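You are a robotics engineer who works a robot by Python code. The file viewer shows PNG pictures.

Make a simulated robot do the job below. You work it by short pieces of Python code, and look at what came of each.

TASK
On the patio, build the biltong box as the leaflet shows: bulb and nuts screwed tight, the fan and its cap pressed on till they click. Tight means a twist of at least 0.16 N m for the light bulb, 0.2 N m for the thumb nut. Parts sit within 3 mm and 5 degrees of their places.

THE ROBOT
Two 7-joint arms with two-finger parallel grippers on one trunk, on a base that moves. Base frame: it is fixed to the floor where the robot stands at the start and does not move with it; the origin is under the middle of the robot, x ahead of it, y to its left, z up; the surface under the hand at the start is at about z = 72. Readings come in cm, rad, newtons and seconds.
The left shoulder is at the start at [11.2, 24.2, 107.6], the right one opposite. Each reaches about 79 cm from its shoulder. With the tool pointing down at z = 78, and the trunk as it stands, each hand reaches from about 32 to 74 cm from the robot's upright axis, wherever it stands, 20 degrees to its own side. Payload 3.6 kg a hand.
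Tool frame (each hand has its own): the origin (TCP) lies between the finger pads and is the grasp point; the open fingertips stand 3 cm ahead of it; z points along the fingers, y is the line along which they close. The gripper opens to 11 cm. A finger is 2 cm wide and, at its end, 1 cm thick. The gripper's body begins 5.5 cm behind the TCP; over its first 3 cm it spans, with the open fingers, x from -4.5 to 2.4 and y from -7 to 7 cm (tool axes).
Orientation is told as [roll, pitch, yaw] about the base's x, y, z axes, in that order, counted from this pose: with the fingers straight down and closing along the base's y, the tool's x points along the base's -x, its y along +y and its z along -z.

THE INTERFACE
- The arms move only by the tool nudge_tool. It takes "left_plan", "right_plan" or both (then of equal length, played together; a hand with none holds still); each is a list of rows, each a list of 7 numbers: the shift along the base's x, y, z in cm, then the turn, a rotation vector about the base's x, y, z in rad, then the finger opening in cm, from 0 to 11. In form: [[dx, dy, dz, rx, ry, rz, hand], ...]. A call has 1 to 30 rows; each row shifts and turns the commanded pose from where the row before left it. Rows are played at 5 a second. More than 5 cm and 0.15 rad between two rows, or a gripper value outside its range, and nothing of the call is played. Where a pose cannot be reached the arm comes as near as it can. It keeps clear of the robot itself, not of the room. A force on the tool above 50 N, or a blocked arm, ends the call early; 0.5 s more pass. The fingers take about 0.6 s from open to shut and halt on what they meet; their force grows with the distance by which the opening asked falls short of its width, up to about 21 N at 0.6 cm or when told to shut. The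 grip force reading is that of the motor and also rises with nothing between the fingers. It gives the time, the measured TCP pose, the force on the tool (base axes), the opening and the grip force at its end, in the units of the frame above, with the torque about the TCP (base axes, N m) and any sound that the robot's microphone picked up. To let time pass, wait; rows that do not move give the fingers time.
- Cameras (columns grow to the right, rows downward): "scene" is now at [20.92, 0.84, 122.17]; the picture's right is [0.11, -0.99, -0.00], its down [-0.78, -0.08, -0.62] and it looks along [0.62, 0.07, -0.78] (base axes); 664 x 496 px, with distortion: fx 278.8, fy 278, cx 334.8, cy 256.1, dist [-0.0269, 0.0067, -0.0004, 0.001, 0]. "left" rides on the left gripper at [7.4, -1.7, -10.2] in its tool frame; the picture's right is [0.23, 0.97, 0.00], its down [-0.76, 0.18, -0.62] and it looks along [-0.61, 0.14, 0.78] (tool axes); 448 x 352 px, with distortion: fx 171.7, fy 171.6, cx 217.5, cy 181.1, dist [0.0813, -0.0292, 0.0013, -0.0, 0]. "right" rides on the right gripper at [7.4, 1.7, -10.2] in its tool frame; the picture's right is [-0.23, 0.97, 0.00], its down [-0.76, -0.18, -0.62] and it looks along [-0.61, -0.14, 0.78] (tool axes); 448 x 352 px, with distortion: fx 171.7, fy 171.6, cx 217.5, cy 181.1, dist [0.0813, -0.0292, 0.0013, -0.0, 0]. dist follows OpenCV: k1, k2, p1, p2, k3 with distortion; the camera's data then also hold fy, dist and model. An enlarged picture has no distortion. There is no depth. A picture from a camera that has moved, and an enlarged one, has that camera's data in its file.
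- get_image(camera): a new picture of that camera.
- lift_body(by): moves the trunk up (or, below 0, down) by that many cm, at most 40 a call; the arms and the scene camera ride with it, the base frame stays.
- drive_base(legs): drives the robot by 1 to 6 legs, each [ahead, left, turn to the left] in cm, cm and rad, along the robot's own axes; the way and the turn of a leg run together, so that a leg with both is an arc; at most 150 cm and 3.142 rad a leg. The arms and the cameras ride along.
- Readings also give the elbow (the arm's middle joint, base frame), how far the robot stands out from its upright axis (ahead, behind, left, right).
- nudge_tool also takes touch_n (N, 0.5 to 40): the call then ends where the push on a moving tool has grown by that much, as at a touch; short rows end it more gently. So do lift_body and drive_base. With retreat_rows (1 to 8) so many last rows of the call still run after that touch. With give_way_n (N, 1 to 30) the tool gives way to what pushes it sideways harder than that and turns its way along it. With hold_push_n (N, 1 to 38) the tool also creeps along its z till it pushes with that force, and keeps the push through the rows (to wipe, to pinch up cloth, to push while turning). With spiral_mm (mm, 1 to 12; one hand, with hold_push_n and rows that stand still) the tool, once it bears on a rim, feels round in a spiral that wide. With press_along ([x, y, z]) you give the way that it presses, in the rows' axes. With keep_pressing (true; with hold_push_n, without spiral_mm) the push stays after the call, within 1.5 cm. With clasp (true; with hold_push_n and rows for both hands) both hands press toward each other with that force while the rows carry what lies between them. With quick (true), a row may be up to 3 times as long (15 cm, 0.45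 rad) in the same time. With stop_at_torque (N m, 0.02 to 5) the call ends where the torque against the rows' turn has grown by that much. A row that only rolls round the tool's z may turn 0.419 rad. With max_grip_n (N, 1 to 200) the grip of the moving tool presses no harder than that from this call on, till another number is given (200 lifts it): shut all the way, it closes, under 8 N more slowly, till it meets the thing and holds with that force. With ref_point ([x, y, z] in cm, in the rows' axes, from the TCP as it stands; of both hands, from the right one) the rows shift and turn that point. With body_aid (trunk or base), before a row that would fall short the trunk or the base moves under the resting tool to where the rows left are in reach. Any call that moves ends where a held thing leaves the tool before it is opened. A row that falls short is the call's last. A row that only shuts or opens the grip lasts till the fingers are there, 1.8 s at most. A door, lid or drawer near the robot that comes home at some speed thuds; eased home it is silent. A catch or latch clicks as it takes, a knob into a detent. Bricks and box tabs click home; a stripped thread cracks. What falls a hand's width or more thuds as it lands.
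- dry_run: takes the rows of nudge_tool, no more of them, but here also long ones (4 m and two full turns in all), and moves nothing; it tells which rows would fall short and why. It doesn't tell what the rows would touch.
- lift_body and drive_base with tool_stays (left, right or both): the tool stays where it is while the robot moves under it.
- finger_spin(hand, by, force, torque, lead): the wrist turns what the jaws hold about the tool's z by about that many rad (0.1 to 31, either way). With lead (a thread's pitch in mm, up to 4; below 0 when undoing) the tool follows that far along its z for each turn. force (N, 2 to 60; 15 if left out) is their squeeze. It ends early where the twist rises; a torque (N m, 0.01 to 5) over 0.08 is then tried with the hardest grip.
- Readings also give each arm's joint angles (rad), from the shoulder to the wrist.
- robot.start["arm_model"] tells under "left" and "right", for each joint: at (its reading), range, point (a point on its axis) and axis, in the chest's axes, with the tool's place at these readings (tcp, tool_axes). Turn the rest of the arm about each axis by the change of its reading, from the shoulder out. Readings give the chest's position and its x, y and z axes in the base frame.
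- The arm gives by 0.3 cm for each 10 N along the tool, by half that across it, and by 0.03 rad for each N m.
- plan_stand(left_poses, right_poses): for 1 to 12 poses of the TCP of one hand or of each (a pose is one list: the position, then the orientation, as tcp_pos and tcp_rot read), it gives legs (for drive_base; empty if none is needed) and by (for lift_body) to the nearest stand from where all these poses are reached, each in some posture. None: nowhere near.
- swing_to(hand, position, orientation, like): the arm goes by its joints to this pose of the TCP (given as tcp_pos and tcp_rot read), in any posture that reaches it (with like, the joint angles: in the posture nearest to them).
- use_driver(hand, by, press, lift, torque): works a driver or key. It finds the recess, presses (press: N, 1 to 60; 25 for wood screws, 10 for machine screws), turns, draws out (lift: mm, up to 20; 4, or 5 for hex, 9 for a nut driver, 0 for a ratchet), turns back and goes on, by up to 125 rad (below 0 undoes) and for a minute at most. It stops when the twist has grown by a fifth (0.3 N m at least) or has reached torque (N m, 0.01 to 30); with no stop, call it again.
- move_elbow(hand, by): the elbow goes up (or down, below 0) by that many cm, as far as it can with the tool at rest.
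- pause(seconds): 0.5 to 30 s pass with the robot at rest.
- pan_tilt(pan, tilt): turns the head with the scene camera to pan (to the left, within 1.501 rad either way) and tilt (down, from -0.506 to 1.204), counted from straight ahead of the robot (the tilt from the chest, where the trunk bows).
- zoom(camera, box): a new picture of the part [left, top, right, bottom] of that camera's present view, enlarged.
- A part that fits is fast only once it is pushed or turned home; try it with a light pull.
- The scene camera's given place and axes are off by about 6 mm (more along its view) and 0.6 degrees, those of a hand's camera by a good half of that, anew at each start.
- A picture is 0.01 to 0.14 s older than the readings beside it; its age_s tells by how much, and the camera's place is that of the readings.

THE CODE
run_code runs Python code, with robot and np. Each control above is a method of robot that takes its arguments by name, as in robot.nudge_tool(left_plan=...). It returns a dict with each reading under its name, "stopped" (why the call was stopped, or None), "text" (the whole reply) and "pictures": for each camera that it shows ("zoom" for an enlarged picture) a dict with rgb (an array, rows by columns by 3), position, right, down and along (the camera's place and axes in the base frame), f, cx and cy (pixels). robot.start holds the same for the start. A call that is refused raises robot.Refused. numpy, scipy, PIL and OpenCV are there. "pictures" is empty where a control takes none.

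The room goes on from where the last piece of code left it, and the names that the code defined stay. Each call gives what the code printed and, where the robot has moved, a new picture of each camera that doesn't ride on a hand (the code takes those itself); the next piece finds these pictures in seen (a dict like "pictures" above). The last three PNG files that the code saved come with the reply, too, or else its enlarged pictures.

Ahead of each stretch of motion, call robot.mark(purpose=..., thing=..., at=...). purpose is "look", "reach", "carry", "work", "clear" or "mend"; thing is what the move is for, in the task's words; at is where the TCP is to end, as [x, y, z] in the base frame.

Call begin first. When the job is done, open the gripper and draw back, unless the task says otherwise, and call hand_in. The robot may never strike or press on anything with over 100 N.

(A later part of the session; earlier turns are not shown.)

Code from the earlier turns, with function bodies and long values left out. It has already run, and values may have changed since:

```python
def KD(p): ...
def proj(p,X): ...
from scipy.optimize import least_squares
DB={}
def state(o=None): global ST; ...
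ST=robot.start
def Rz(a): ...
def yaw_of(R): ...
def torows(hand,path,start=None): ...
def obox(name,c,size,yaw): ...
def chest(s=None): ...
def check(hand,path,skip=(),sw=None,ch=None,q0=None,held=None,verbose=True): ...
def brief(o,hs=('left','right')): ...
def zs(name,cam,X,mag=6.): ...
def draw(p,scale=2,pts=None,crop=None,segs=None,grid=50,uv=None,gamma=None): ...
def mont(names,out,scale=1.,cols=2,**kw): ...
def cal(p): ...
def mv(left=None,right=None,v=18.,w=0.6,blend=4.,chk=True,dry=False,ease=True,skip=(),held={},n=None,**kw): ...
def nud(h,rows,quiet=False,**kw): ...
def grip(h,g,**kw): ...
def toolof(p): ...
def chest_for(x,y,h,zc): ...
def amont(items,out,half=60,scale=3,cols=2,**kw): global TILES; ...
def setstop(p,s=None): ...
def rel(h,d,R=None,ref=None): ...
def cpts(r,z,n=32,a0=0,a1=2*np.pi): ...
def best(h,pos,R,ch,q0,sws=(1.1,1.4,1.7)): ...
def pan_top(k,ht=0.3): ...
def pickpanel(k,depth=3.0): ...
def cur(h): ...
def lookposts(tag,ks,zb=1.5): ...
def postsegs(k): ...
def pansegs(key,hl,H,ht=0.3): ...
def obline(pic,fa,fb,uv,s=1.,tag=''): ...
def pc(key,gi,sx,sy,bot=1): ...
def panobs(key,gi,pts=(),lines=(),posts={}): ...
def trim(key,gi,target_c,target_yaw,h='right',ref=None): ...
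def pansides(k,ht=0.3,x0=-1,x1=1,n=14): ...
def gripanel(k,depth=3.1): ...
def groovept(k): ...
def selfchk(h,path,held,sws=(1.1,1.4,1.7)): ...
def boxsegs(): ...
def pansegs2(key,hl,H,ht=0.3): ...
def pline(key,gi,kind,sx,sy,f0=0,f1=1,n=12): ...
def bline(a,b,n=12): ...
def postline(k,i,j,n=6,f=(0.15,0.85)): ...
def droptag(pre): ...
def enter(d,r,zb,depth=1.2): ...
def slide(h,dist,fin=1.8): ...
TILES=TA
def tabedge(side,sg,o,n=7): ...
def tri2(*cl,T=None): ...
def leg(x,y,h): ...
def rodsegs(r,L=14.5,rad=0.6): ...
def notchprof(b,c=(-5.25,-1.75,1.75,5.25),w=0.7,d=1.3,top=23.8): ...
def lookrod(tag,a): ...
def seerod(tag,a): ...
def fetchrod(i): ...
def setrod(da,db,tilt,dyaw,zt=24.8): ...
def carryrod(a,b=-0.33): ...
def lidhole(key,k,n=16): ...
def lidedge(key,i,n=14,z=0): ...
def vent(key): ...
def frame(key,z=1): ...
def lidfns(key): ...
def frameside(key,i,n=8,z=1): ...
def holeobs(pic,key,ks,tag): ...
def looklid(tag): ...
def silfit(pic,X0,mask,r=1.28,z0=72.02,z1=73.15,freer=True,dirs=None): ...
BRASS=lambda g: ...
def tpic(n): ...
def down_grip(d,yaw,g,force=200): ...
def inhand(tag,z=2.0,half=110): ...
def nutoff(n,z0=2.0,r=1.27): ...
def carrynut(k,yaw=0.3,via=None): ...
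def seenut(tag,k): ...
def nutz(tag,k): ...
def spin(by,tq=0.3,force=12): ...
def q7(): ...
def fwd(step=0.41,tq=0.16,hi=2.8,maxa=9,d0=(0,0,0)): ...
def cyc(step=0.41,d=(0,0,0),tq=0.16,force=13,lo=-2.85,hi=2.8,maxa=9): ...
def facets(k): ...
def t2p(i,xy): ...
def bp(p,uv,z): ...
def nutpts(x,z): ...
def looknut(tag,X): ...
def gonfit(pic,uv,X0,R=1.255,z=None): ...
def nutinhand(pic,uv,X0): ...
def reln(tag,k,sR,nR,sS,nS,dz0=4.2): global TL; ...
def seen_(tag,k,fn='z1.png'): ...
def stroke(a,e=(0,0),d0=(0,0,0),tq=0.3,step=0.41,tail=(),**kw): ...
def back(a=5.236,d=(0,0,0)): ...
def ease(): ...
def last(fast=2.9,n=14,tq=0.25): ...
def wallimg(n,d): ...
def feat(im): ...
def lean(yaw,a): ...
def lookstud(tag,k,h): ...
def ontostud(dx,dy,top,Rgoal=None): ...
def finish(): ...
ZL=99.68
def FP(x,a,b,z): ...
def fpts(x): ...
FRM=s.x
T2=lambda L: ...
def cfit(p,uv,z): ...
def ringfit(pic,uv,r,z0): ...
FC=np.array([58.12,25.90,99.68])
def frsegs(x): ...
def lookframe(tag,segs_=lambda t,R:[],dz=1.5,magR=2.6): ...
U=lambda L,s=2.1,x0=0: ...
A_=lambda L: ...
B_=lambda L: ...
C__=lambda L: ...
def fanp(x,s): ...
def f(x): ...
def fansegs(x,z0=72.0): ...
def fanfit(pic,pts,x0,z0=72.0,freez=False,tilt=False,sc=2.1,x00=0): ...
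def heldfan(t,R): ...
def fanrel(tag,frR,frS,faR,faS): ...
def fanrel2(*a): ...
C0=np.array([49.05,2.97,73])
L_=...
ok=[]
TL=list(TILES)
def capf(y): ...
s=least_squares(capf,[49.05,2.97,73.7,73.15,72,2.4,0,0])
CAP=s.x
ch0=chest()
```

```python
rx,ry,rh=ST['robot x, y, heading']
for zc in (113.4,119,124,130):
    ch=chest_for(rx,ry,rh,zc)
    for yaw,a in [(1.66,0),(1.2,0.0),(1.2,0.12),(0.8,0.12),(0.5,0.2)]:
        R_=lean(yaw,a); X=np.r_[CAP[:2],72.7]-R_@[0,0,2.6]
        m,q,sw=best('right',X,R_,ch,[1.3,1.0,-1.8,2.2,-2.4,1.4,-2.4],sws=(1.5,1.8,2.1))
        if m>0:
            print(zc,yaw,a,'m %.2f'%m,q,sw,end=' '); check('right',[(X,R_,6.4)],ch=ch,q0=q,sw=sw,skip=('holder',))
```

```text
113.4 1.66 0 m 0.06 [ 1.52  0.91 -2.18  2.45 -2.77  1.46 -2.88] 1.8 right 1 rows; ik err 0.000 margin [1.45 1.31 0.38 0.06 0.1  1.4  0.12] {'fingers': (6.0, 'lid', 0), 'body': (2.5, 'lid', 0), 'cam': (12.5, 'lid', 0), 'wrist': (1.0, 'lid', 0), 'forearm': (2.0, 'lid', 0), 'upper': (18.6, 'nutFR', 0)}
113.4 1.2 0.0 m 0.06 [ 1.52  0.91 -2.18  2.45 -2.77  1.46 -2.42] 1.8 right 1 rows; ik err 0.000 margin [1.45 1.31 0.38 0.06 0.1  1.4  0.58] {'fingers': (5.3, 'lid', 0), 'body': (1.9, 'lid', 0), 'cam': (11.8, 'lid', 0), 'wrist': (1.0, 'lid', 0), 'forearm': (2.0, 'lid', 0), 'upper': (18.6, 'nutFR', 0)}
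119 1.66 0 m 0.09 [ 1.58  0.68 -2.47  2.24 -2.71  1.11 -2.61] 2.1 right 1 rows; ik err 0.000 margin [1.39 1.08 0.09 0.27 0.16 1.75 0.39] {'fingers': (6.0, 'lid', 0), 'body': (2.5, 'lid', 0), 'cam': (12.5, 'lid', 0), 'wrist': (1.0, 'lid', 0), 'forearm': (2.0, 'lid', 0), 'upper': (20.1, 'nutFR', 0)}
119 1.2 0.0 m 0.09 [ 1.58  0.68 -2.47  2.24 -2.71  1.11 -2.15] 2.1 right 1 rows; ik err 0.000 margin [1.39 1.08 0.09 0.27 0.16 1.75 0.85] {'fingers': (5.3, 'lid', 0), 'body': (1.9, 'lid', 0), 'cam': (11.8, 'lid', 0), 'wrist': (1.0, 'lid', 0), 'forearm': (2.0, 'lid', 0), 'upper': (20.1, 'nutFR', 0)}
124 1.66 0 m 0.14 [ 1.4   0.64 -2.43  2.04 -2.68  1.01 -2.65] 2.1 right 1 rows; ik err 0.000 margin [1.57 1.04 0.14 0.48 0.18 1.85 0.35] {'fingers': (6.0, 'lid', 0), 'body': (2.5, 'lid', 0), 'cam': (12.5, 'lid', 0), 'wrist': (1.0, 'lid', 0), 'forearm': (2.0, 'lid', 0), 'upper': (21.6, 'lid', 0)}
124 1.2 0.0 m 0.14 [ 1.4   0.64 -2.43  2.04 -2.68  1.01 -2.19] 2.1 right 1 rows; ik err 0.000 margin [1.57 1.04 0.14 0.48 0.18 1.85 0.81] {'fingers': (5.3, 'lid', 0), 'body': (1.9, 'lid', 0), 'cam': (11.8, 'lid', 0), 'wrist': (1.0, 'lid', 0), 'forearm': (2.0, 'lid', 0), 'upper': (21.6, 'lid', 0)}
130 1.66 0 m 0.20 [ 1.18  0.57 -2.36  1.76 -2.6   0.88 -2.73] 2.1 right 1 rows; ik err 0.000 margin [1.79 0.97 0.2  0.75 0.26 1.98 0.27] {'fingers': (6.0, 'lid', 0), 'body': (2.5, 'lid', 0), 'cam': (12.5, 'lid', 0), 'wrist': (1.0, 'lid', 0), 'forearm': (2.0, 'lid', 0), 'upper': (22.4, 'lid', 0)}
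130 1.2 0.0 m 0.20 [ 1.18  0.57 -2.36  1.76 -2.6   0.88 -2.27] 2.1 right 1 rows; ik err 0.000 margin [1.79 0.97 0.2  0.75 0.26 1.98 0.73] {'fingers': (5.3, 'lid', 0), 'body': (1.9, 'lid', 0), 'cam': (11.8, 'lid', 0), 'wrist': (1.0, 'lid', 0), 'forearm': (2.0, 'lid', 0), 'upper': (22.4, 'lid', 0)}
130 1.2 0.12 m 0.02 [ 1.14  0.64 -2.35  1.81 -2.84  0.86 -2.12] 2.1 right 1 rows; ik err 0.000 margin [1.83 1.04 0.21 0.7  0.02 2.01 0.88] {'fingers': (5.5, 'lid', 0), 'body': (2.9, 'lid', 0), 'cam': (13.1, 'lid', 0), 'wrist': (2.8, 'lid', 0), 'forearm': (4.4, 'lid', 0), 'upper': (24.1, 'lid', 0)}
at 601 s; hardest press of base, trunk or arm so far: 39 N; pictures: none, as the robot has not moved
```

```python
FT=np.r_[FRM[:2],ZL+2.82]
for bk in (10,15,20):
  for zc in (113.4,):
    ch=chest_for(rx-bk*np.cos(rh),ry-bk*np.sin(rh),rh,zc)
    for yaw,a in [(1.66,0),(1.3,0.12),(1.0,0.15),(0.6,0.2),(0.2,0.25)]:
        R_=lean(yaw,a); X=np.r_[CAP[:2],72.7]-R_@[0,0,2.6]
        m,q,sw=best('right',X,R_,ch,[1.3,1.0,-1.8,2.2,-2.4,1.4,-2.4],sws=(1.5,1.8,2.1))
        m2,q2,sw2=best('right',FT+[0,0,3.4],lean(-0.5,a),ch,[1.9,.2,-1.5,1.2,-2.2,2.2,-1.5],sws=(1.5,1.8))
        print(bk,zc,yaw,a,'m %.2f'%m,q,sw,'| fan m %.2f'%m2,end=' ')
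        if m>0: check('right',[(X,R_,6.4)],ch=ch,q0=q,sw=sw,skip=('holder',))
        else: print()
print(ST['stands out'])
```

```text
10 113.4 1.66 0 m 0.09 [ 1.86  0.71 -2.4   2.16 -2.3   1.07 -2.91] 2.1 | fan m 0.65 right 1 rows; ik err 0.000 margin [1.11 1.11 0.17 0.35 0.57 1.79 0.09] {'fingers': (6.0, 'lid', 0), 'body': (2.5, 'lid', 0), 'cam': (12.5, 'lid', 0), 'wrist': (1.0, 'lid', 0), 'forearm': (2.0, 'lid', 0), 'upper': (23.0, 'nutFR', 0)}
10 113.4 1.3 0.12 m 0.28 [ 1.54  0.94 -2.03  2.23 -2.56  1.27 -2.72] 1.8 | fan m 0.62 right 1 rows; ik err 0.000 margin [1.43 1.34 0.53 0.28 0.3  1.59 0.28] {'fingers': (5.8, 'lid', 0), 'body': (3.0, 'lid', 0), 'cam': (13.3, 'lid', 0), 'wrist': (2.8, 'lid', 0), 'forearm': (4.4, 'lid', 0), 'upper': (25.7, 'nutFR', 0)}
10 113.4 1.0 0.15 m 0.21 [ 1.54  0.93 -2.05  2.26 -2.66  1.3  -2.37] 1.8 | fan m 0.61 right 1 rows; ik err 0.000 margin [1.43 1.34 0.51 0.26 0.21 1.56 0.63] {'fingers': (4.8, 'lid', 0), 'body': (2.3, 'lid', 0), 'cam': (12.6, 'lid', 0), 'wrist': (3.0, 'lid', 0), 'forearm': (4.7, 'lid', 0), 'upper': (25.6, 'nutFR', 0)}
10 113.4 0.6 0.2 m 0.12 [ 1.83  0.72 -2.44  2.29 -2.72  1.16 -1.58] 2.1 | fan m 0.60 right 1 rows; ik err 0.000 margin [1.13 1.12 0.12 0.23 0.14 1.7  1.42] {'fingers': (3.3, 'lid', 0), 'body': (0.9, 'lid', 0), 'cam': (11.2, 'lid', 0), 'wrist': (3.0, 'lid', 0), 'forearm': (4.8, 'lid', 0), 'upper': (23.1, 'nutFR', 0)}
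10 113.4 0.2 0.25 m 0.10 [ 1.82  0.63 -2.44  2.29 -2.77  1.31 -1.15] 2.1 | fan m 0.58 right 1 rows; ik err 0.000 margin [1.15 1.03 0.13 0.22 0.1  1.55 1.85] {'fingers': (2.6, 'lid', 0), 'body': (1.4, 'lid', 0), 'cam': (9.3, 'lid', 0), 'wrist': (2.4, 'lid', 0), 'forearm': (4.3, 'lid', 0), 'upper': (21.3, 'nutFR', 0)}
15 113.4 1.66 0 m -0.09 [ 1.86  0.67 -2.34  1.99 -2.12  1.04 -3.  ] 2.1 | fan m 0.51 
15 113.4 1.3 0.12 m 0.20 [ 1.86  0.74 -2.37  2.06 -2.27  0.94 -2.61] 2.1 | fan m 0.48 right 1 rows; ik err 0.000 margin [1.11 1.14 0.2  0.45 0.59 1.92 0.4 ] {'fingers': (5.8, 'lid', 0), 'body': (3.0, 'lid', 0), 'cam': (13.3, 'lid', 0), 'wrist': (2.8, 'lid', 0), 'forearm': (4.4, 'lid', 0), 'upper': (26.5, 'nutFR', 0)}
15 113.4 1.0 0.15 m 0.36 [ 1.56  0.88 -2.    2.09 -2.5   1.25 -2.49] 1.8 | fan m 0.48 right 1 rows; ik err 0.000 margin [1.41 1.28 0.57 0.42 0.36 1.61 0.51] {'fingers': (4.8, 'lid', 0), 'body': (2.3, 'lid', 0), 'cam': (12.6, 'lid', 0), 'wrist': (3.0, 'lid', 0), 'forearm': (4.7, 'lid', 0), 'upper': (28.1, 'lid', 0)}
15 113.4 0.6 0.2 m 0.22 [ 1.56  0.85 -2.02  2.13 -2.64  1.33 -2.01] 1.8 | fan m 0.47 right 1 rows; ik err 0.000 margin [1.4  1.25 0.54 0.38 0.22 1.53 0.99] {'fingers': (3.3, 'lid', 0), 'body': (0.9, 'lid', 0), 'cam': (11.2, 'lid', 0), 'wrist': (3.0, 'lid', 0), 'forearm': (4.8, 'lid', 0), 'upper': (27.4, 'lid', 0)}
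15 113.4 0.2 0.25 m 0.18 [ 1.84  0.63 -2.38  2.14 -2.6   1.22 -1.29] 2.1 | fan m 0.45 right 1 rows; ik err 0.000 margin [1.13 1.03 0.18 0.38 0.26 1.65 1.71] {'fingers': (2.6, 'lid', 0), 'body': (1.4, 'lid', 0), 'cam': (9.3, 'lid', 0), 'wrist': (2.4, 'lid', 0), 'forearm': (4.3, 'lid', 0), 'upper': (23.7, 'nutFR', 0)}
20 113.4 1.66 0 m -0.28 [ 1.84  0.62 -2.29  1.79 -1.97  1.04 -3.  ] 2.1 | fan m -2.16 
20 113.4 1.3 0.12 m 0.20 [ 1.85  0.69 -2.31  1.88 -2.08  0.92 -2.8 ] 2.1 | fan m -2.00 right 1 rows; ik err 0.000 margin [1.12 1.09 0.25 0.64 0.78 1.94 0.2 ] {'fingers': (5.8, 'lid', 0), 'body': (3.0, 'lid', 0), 'cam': (13.3, 'lid', 0), 'wrist': (2.8, 'lid', 0), 'forearm': (4.4, 'lid', 0), 'upper': (27.9, 'nutFR', 0)}
20 113.4 1.0 0.15 m 0.38 [ 1.57  0.82 -1.95  1.91 -2.36  1.21 -2.62] 1.8 | fan m -1.08 right 1 rows; ik err 0.000 margin [1.39 1.22 0.62 0.6  0.5  1.65 0.38] {'fingers': (4.8, 'lid', 0), 'body': (2.3, 'lid', 0), 'cam': (12.6, 'lid', 0), 'wrist': (3.0, 'lid', 0), 'forearm': (4.7, 'lid', 0), 'upper': (29.7, 'lid', 0)}
20 113.4 0.6 0.2 m 0.36 [ 1.58  0.8  -1.97  1.95 -2.51  1.27 -2.13] 1.8 | fan m -2.38 right 1 rows; ik err 0.000 margin [1.39 1.2  0.59 0.56 0.36 1.59 0.87] {'fingers': (3.3, 'lid', 0), 'body': (0.9, 'lid', 0), 'cam': (11.2, 'lid', 0), 'wrist': (3.0, 'lid', 0), 'forearm': (4.8, 'lid', 0), 'upper': (29.2, 'lid', 0)}
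20 113.4 0.2 0.25 m 0.25 [ 1.58  0.74 -1.99  1.96 -2.61  1.4  -1.69] 1.8 | fan m -0.03 right 1 rows; ik err 0.000 margin [1.39 1.14 0.57 0.55 0.25 1.46 1.31] {'fingers': (2.6, 'lid', 0), 'body': (1.4, 'lid', 0), 'cam': (9.3, 'lid', 0), 'wrist': (2.4, 'lid', 0), 'forearm': (4.3, 'lid', 0), 'upper': (27.6, 'lid', 0)}
[57.3, 30.1, 61.7, 32.8]
at 601 s; hardest press of base, trunk or arm so far: 39 N; pictures: none, as the robot has not moved
```

```python
zs('S99rack','scene',[48,-12,75],4.5); setstop('S99rack')
p=cal('S99rack')
mont([draw(p,1.4,grid=50,gamma=.5,pts=[[52,-9,z] for z in(72,75,78,81)]+[[50,-8.5,z] for z in(72,)]),draw(cal('R11rackF'),2,grid=50,gamma=.5)],'z1.png')
```

```text
at 601 s; hardest press of base, trunk or arm so far: 39 N; pictures: z1.png
```

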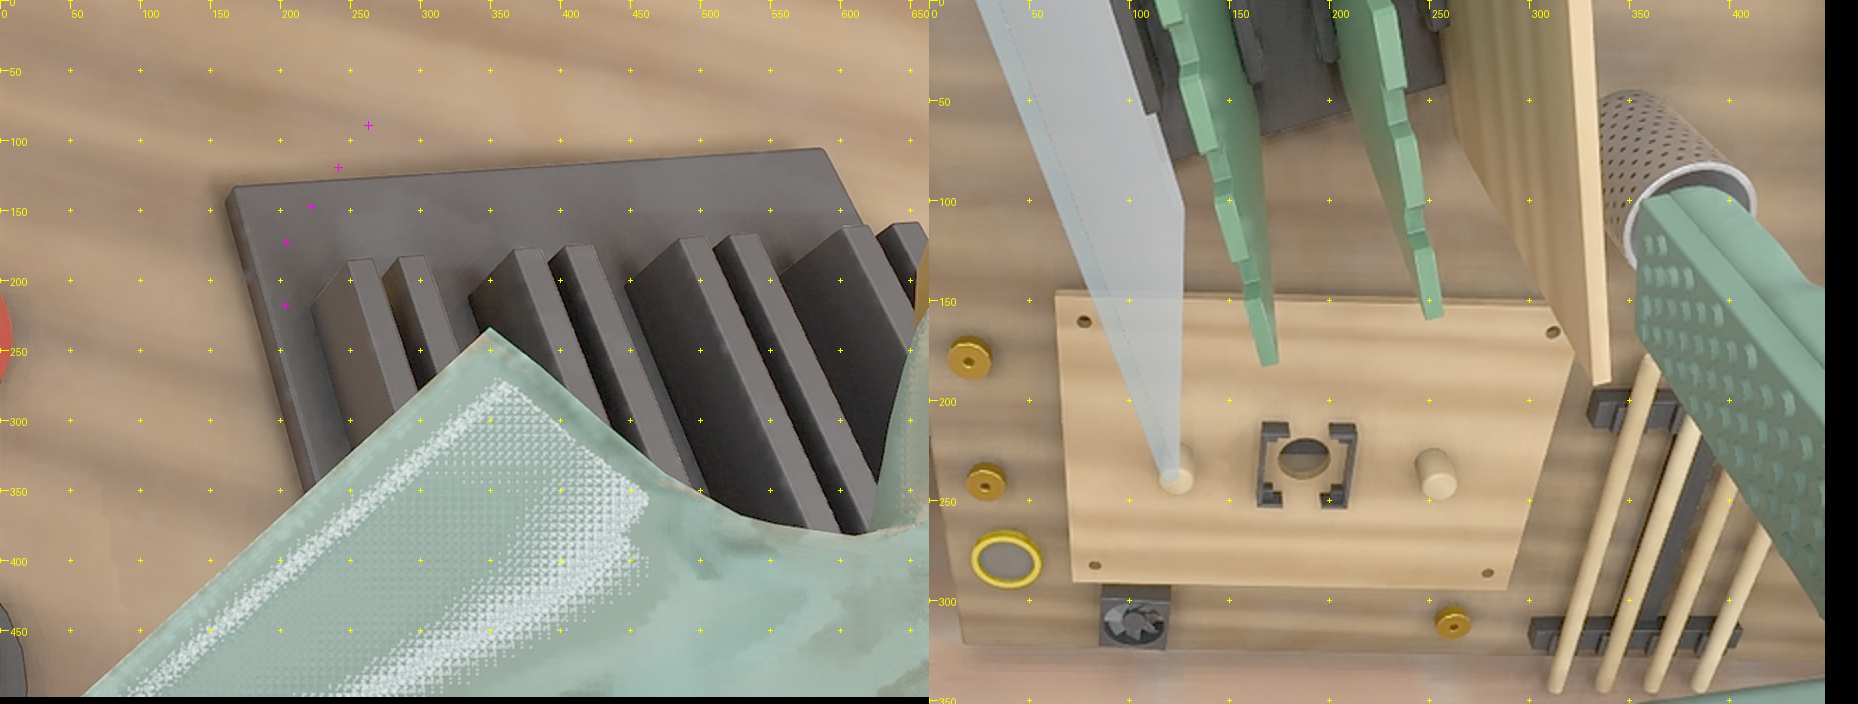

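```python
obox('rack',[44,-17.5,74.8],[20,21,5.6],0.06); obox('fan',np.r_[FRM[:2],101.5],[5,5,2.1],0.09)
t,R=cur('right'); ax=R@[0,0,1]
robot.mark(purpose='clear',thing='fan',at=list(map(float,t-ax*7)))
grip('right',6.4,quiet=True)
robot.mark(purpose='reach',thing='cap',at=[float(CAP[0]),float(CAP[1]),75.3])
wr=[(t-ax*7,None,6.4),([59,14,111],lean(-0.5,0.2),6.4),([59.5,7,109],lean(0.1,0.15),6.4)]
o=mv(right=wr,v=20,w=0.68,blend=4)
zs('S99fan','scene',FC+[0,0,1.5],6); setstop('S99fan')
o=robot.drive_base(legs=[[-13.,0.,0.]]); state(o); brief(o,['right']); print(o['robot x, y, heading'])
zs('S100fan','scene',FC+[0,0,1.5],6); zs('S100cap','scene',np.r_[CAP[:2],73],6); setstop('S100fan'); setstop('S100cap')
mont([draw(cal('S99fan'),1.45,grid=0,gamma=.6,segs=frsegs(FRM)),draw(cal('S100fan'),1.45,grid=0,gamma=.6,segs=frsegs(FRM))],'z1.png')
draw(cal('S100cap'),1.45,grid=0,segs=[np.r_[CAP[:2],0]+cpts(2.41,73.2)]).save('z2.png')
```

```text
right 17 rows; ik err 0.000 margin [0.29 0.49 0.54 0.23 0.68 0.27 0.98] {'fingers': (0.5, 'frame', 0), 'body': (6.0, 'fan', 0), 'cam': (7.4, 'knob1', 0), 'wrist': (8.6, 'knob1', 0), 'forearm': (14.7, 'knob1', 0), 'upper': (15.2, 'nutFR', 0)}
t 605.2 stopped: None {}
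  right [59.35, 7.05, 109.05] [-0.001, -0.153, 0.105] F [0.6, -0.2, -0.4] T [0.02, 0.0, -0.01] gap 6.41 0.1 elb [63.02, -21.27, 123.88] q [ 2.39  0.99 -1.69  2.29 -1.9   2.08 -2.07]
  TEXT: right joints allow a turn about the tool's z of: [5.411, -0.873] | hardest press of base, trunk or arm so far: 39 N | stops so far: 1
   true right [ 59.31   7.02 109.01] [-0.002, -0.153, 0.105]
t 607.0 stopped: None {}
  right [48.57, -0.15, 108.93] [-0.001, -0.153, 0.101] F [0.1, 0.7, -0.2] T [-0.02, 0.0, 0.01] gap 6.41 0.1 elb [52.25, -28.38, 123.94] q [ 2.39  0.99 -1.69  2.29 -1.91  2.08 -2.07]
  TEXT: hardest press of base, trunk or arm so far: 39 N | stops so far: 1
[4.21, -2.07, 0.589]
at 607 s; hardest press of base, trunk or arm so far: 39 N; pictures: scene, z1.png, z2.png
```

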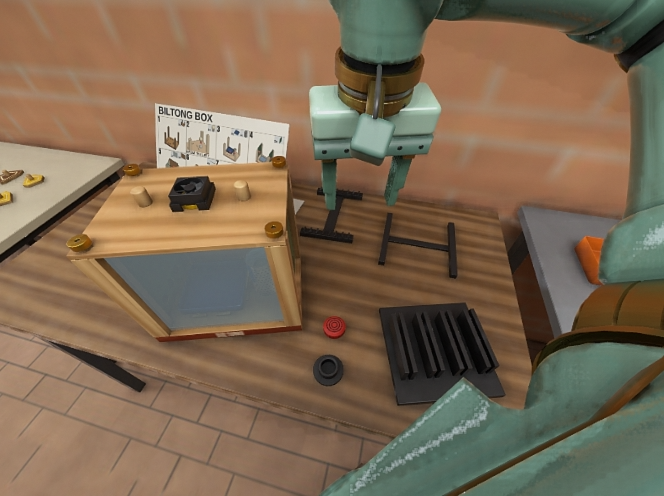

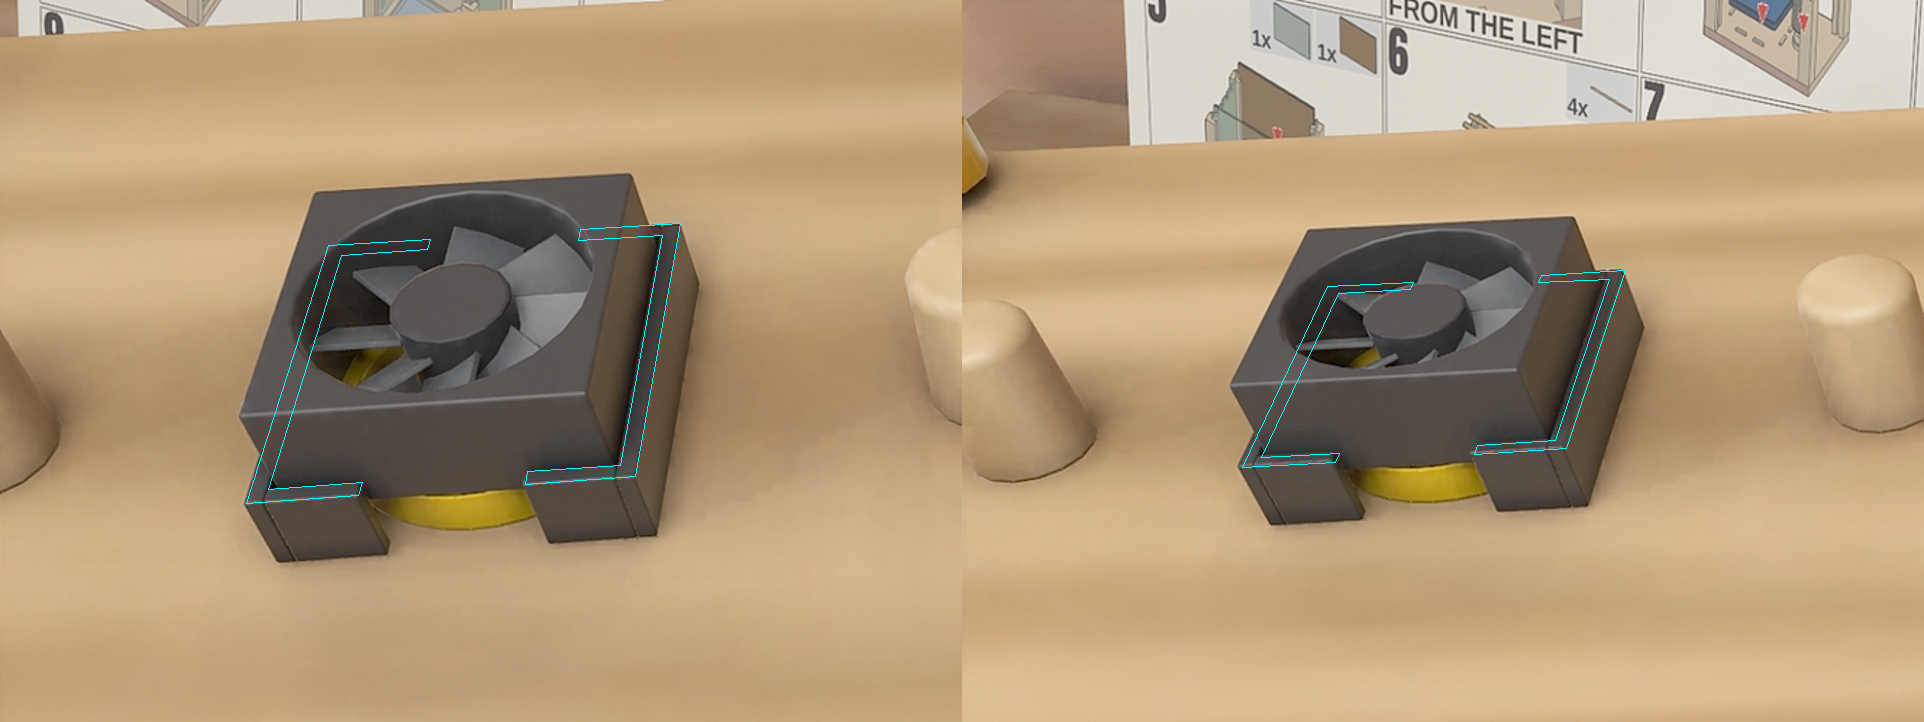

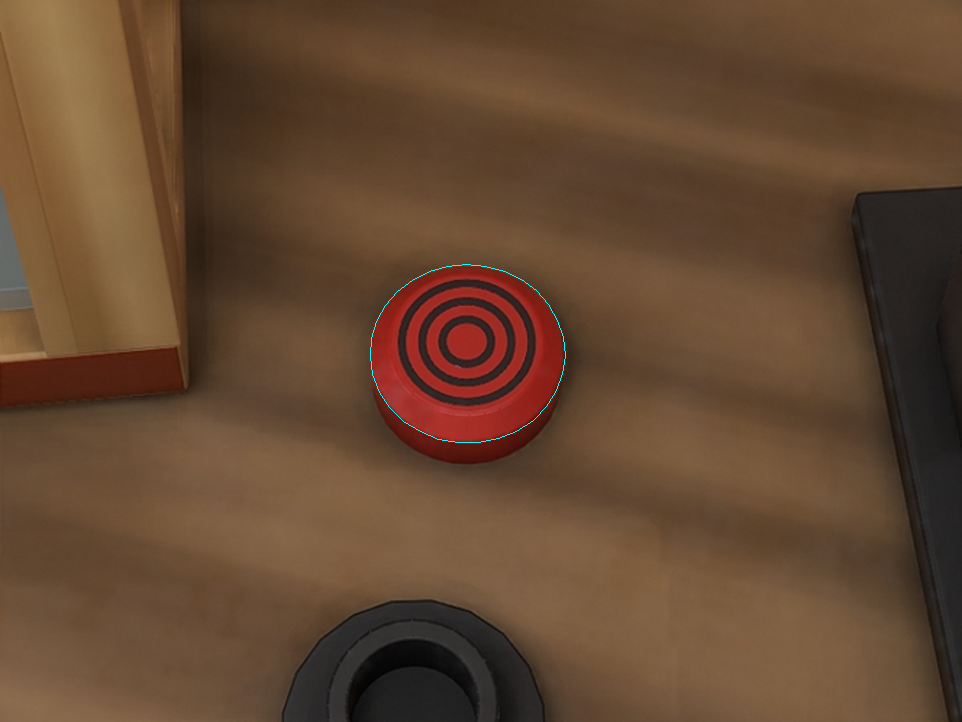

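```python
AC=0.15; RC=lean(1.2,AC); ax=RC@[0,0,1]
GC=np.r_[CAP[:2],72.75]+ax*(0.4/-ax[2])-ax*3.0; print(GC)
wr=[([48,-0.3,93],lean(1.1,AC),6.4),(GC-ax*6,RC,6.4)]
p_=mv(right=wr,v=20,w=0.68,blend=5,dry=True)['right']
RC2=lean(-1.0,AC); TC=FT+Rz(-2.2)@(GC-np.r_[CAP[:2],72.0])
pp=[p_[i] for i in range(2,len(p_),3)]+[p_[-1],(GC,RC,6.4),(GC-ax*6,RC,0),(np.array([48.5,0,95]),lean(0.6,AC),0),(np.array([50,2,112.]),lean(0.0,AC),0),(TC+[0,-3,6],RC2,0),(TC,RC2,0)]
print(robot.dry_run(right_plan=torows('right',pp,(*cur('right'),0)))['text'])
check('right',[(GC,RC,6.4)],q0=[1.55,.9,-2,2.15,-2.5,1.25,-2.65],sw=1.8)
```

```text
[48.85  2.59 75.32]
right 13 rows; ik err 0.000 margin [0.58 1.39 0.74 0.05 0.39 0.8  0.2 ] {'fingers': (3.2, 'holder', 12), 'body': (4.0, 'lid', 12), 'cam': (10.6, 'rack', 12), 'wrist': (4.0, 'lid', 12), 'forearm': (5.8, 'lid', 12), 'upper': (24.4, 'rack', 12)}
every row is in reach
every row is in reach
right 1 rows; ik err 0.000 margin [1.41 1.31 0.56 0.37 0.35 1.63 0.33] {'fingers': (1.1, 'holder', 0), 'body': (3.1, 'lid', 0), 'cam': (4.6, 'rack', 0), 'wrist': (3.2, 'lid', 0), 'forearm': (5.0, 'lid', 0), 'upper': (23.4, 'rack', 0)}
at 607 s; hardest press of base, trunk or arm so far: 39 N; pictures: scene
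```

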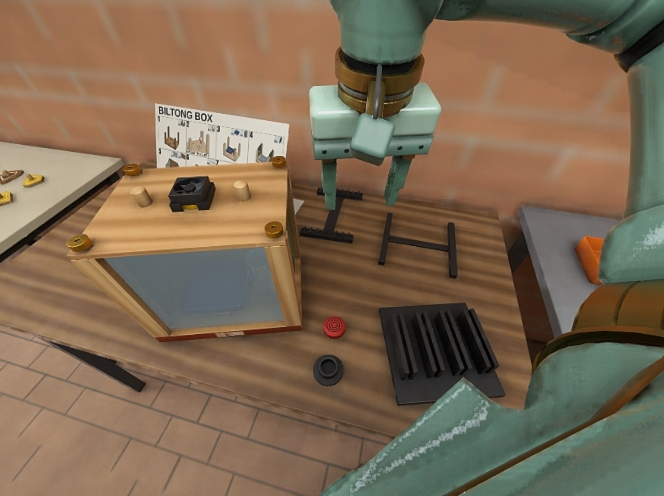

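```python
wr=[([48,-0.3,93],lean(1.1,AC),6.3),(GC-ax*6,RC,6.2)]
o=mv(right=wr,v=20,w=0.68,blend=5,chk=False)
zs('R101','right',np.r_[CAP[:2],73.2],3.5); setstop('R101'); zs('S101','scene',np.r_[CAP[:2],85],2.2); setstop('S101')
sg=[np.r_[CAP[:2],0]+cpts(2.41,z) for z in(72.05,73.2)]
mont([draw(cal('R101'),2.1,grid=0,segs=sg,pts=[np.r_[CAP[:2],73.75]]),draw(cal('S101'),1.5,grid=0)],'z1.png'); print(toolof('R101')[0])
```

```text
t 609.9 stopped: None {}
  right [48.57, 1.58, 81.15] [-0.003, -0.146, 1.204] F [0.4, -0.4, 0.3] T [0.0, 0.01, 0.04] gap 6.29 0.1 elb [55.12, -26.7, 111.17] q [ 1.76  0.97 -2.06  2.28 -2.4   1.3  -2.69]
  TEXT: right joints allow a turn about the tool's z of: [6.283, -0.524] | hardest press of base, trunk or arm so far: 39 N | stops so far: 1
   true right [48.53  1.61 81.16] [-0.003, -0.146, 1.203]
[48.48  1.64 81.18]
at 610 s; hardest press of base, trunk or arm so far: 39 N; pictures: scene, z1.png
```

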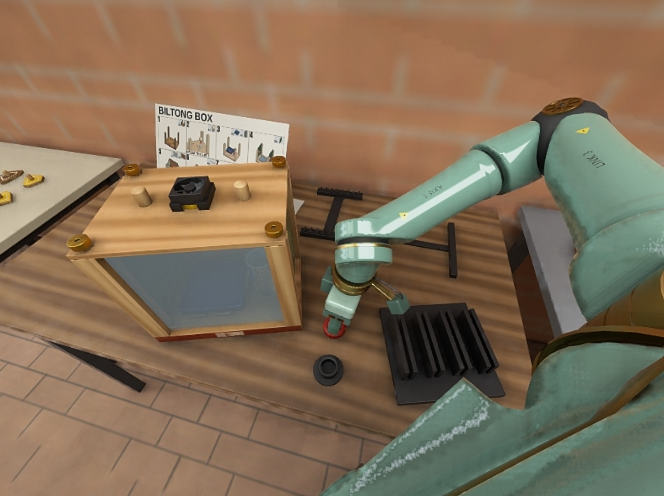

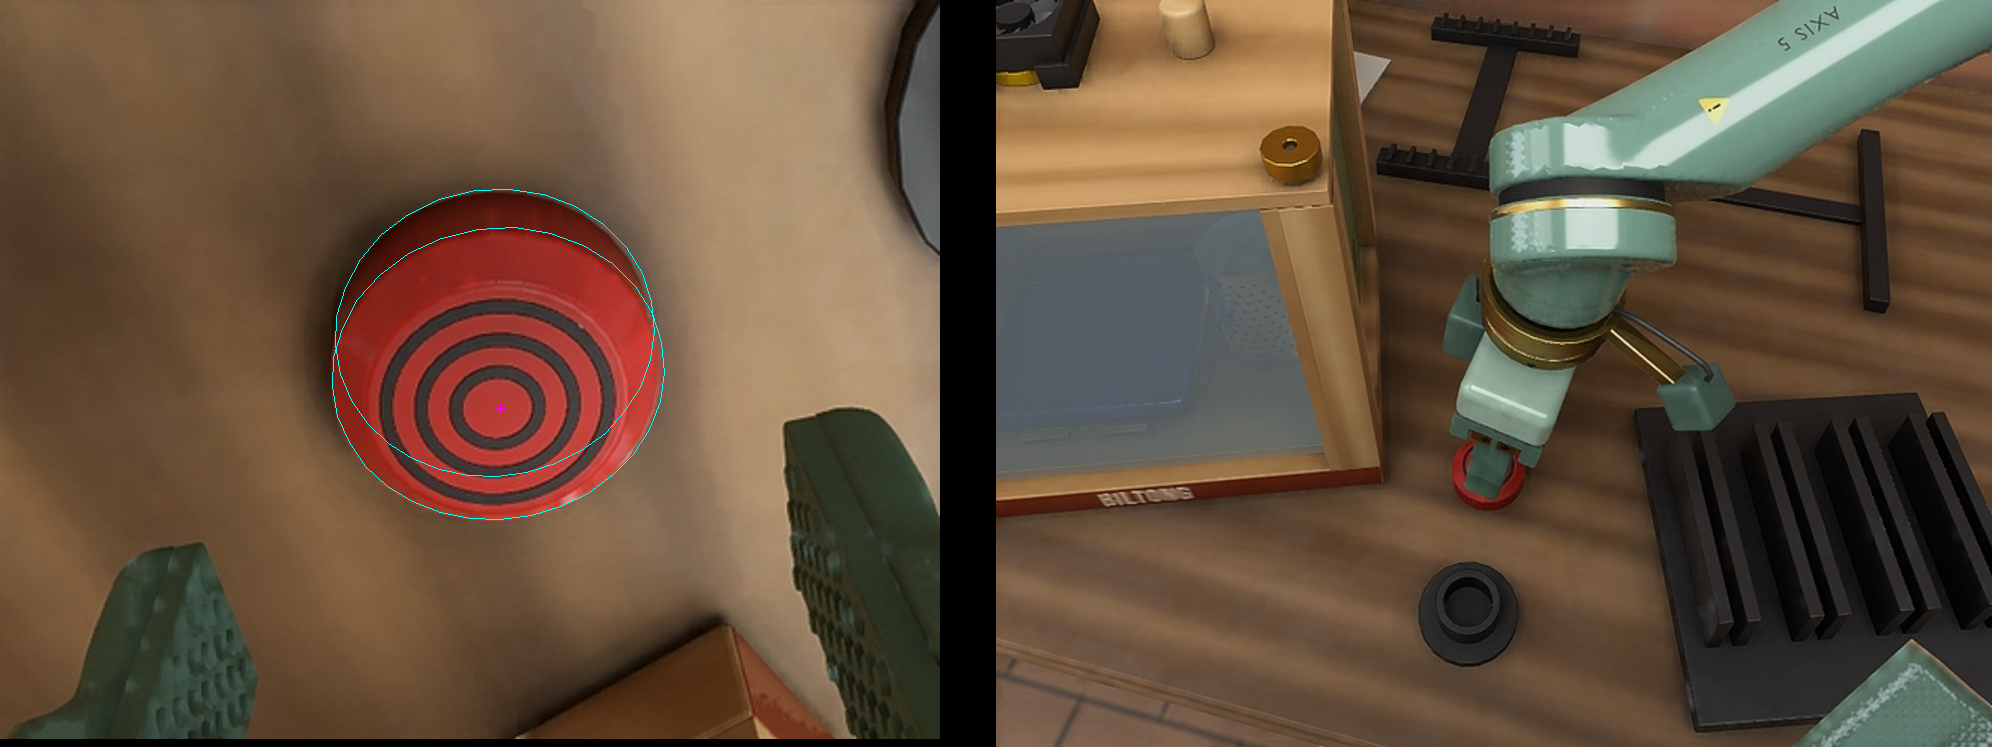

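```python
c=bp(cal('R101'),U([(497,409)]),73.75)[0]; print(c)
GC=np.r_[c[:2],72.75]+ax*(0.4/-ax[2])-ax*3.0; d=GC-toolof('R101')[0]; print(d)
o=mv(right=[(rel('right',d*0.5),RC,6.2),(rel('right',d),RC,6.0)],v=9,chk=False)
o=grip('right',0,max_grip_n=200)
zs('R102','right',np.r_[c[:2],73.2],2.6); setstop('R102')
draw(cal('R102'),2.1,grid=0,segs=sg,pts=[np.r_[c[:2],73.75]]).save('z1.png'); print(toolof('R102')[0])
```

```text
[49.03  2.93 73.75]
[ 0.41  0.93 -5.86]
t 611.5 stopped: None {}
  right [49.12, 2.75, 75.22] [0.007, -0.15, 1.198] F [-0.5, 0.1, 0.2] T [0.01, -0.03, -0.05] gap 5.98 0.0 elb [55.77, -24.41, 107.96] q [ 1.61  0.89 -2.08  2.14 -2.48  1.18 -2.64]
  TEXT: right joints allow a turn about the tool's z of: [6.109, -0.698] | hardest press of base, trunk or arm so far: 39 N | stops so far: 1
   true right [49.02  2.65 75.22] [0.007, -0.15, 1.199]
t 612.6 stopped: None {}
  right [48.96, 2.51, 75.45] [0.008, -0.15, 1.2] F [0.7, -0.6, 0.2] T [0.01, 0.01, 0.02] gap 4.67 21.0 elb [55.77, -24.41, 107.96] q [ 1.61  0.9  -2.08  2.14 -2.48  1.18 -2.64]
  TEXT: right joints allow a turn about the tool's z of: [6.109, -0.698] | hardest press of base, trunk or arm so far: 39 N | stops so far: 1
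[48.93  2.59 75.34]
at 613 s; hardest press of base, trunk or arm so far: 39 N; pictures: scene, z1.png
```

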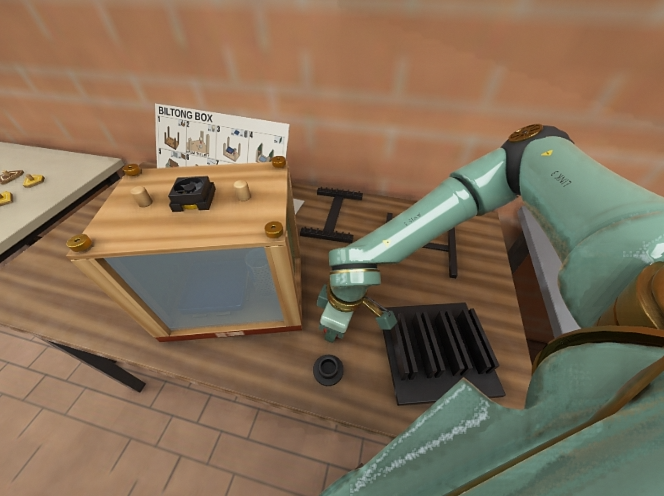

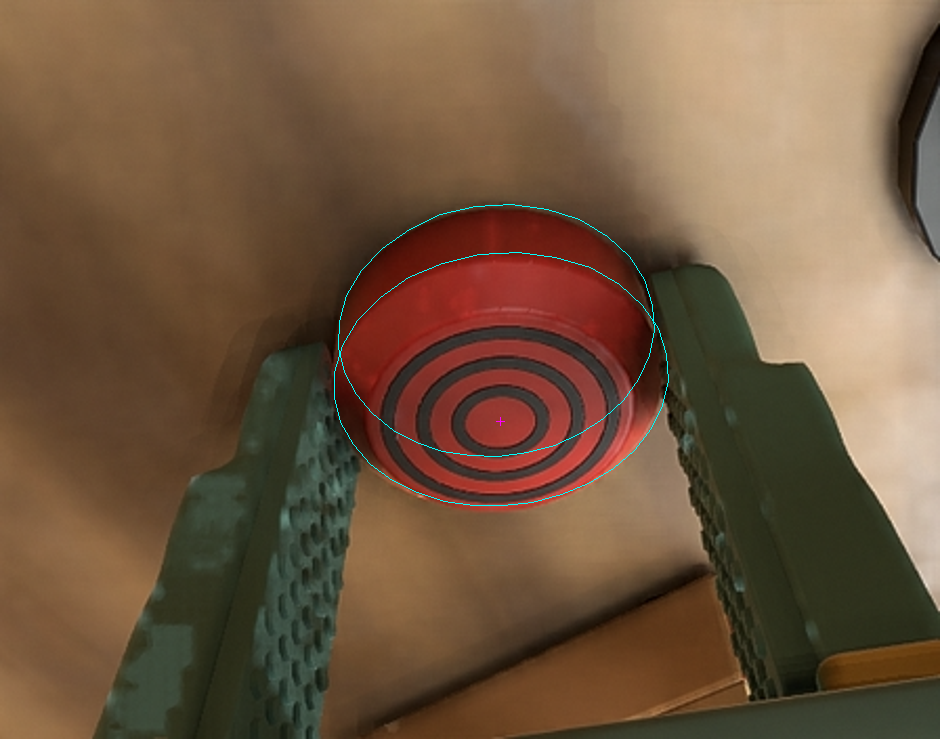

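```python
t,R=toolof('R102'); ctop=bp(cal('R102'),U([(500,423)]),73.75)[0]; hCap=R.T@(np.r_[ctop[:2],72.0]-t); RCap=R.T.copy(); print(hCap)
HCp=np.vstack([(cpts(2.41,z,10))@RCap.T+hCap for z in(0,1.7)])
RG=cur('right')[1]; RC2=Rz(-1.0-yaw_of(RG))@RG; TC=FT-RC2@hCap; print(TC)
t,R=cur('right'); Ry=lambda y:Rz(y-yaw_of(RG))@RG
wr=[(t+[-0.3,-0.9,6],None,None),([48.5,0,95],Ry(0.65),None),([49.5,1,111.5],Ry(0.05),None),(TC+[-0.5,-2,5.5],RC2,None),(TC+[0,0,1.6],RC2,None)]
p_=mv(right=wr,held={'right':HCp},v=22,w=0.68,blend=5,dry=True,skip=('holder','rack'))
```

```text
[ 0.12 -0.01  3.36]
[ 57.93  26.18 105.84]
right 22 rows; ik err 0.000 margin [0.36 0.45 0.44 0.07 0.4  0.58 0.34] {'fingers': (1.8, 'fan', 21), 'body': (3.2, 'lid', 0), 'cam': (12.0, 'knob1', 21), 'wrist': (3.4, 'lid', 0), 'forearm': (5.2, 'lid', 0), 'upper': (17.5, 'nutFR', 21), 'held': (1.5, 'fan', 21)}
every row is in reach
at 613 s; hardest press of base, trunk or arm so far: 39 N; pictures: scene
```

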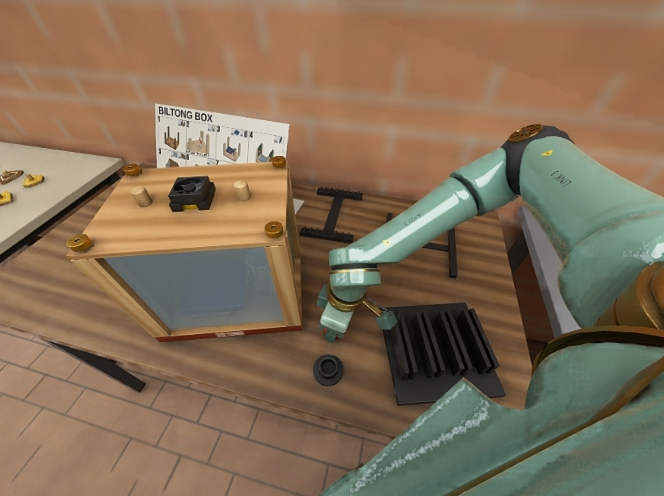

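```python
robot.mark(purpose='carry',thing='cap',at=list(map(float,TC)))
o=mv(right=wr,held={'right':HCp},v=22,w=0.68,blend=5,chk=False)
def heldcap(t,R): return [t+((cpts(2.41,z))@RCap.T+hCap)@R.T for z in(0.05,1.2)]+[np.array([FP(FRM,a*2.47,b*2.47,2.82) for a,b in[(1,1),(1,-1),(-1,-1),(-1,1),(1,1)]])]
lookframe('103',heldcap,dz=3.5,magR=2.4)
mont([draw(cal('R103'),2.1,grid=0,gamma=.55),draw(cal('S103'),1.5,grid=0,gamma=.55)],'z2.png')
```

```text
t 617.4 stopped: None {}
  right [57.84, 26.33, 107.39] [0.002, -0.157, -1.005] F [-0.5, -0.3, 0.0] T [0.0, 0.02, 0.0] gap 4.67 21.3 elb [48.61, 1.04, 123.28] q [ 2.13  0.02 -1.81  0.86 -2.03  2.18 -1.52]
  TEXT: right joints allow a turn about the tool's z of: [4.712, -1.396] | hardest press of base, trunk or arm so far: 39 N | stops so far: 1
   true right [ 57.79  26.28 107.35] [0.002, -0.158, -1.004]
tool [ 57.73  26.24 107.31] [ 0.   -0.16 -1.  ]
at 617 s; hardest press of base, trunk or arm so far: 39 N; pictures: scene, z1.png, z2.png
```

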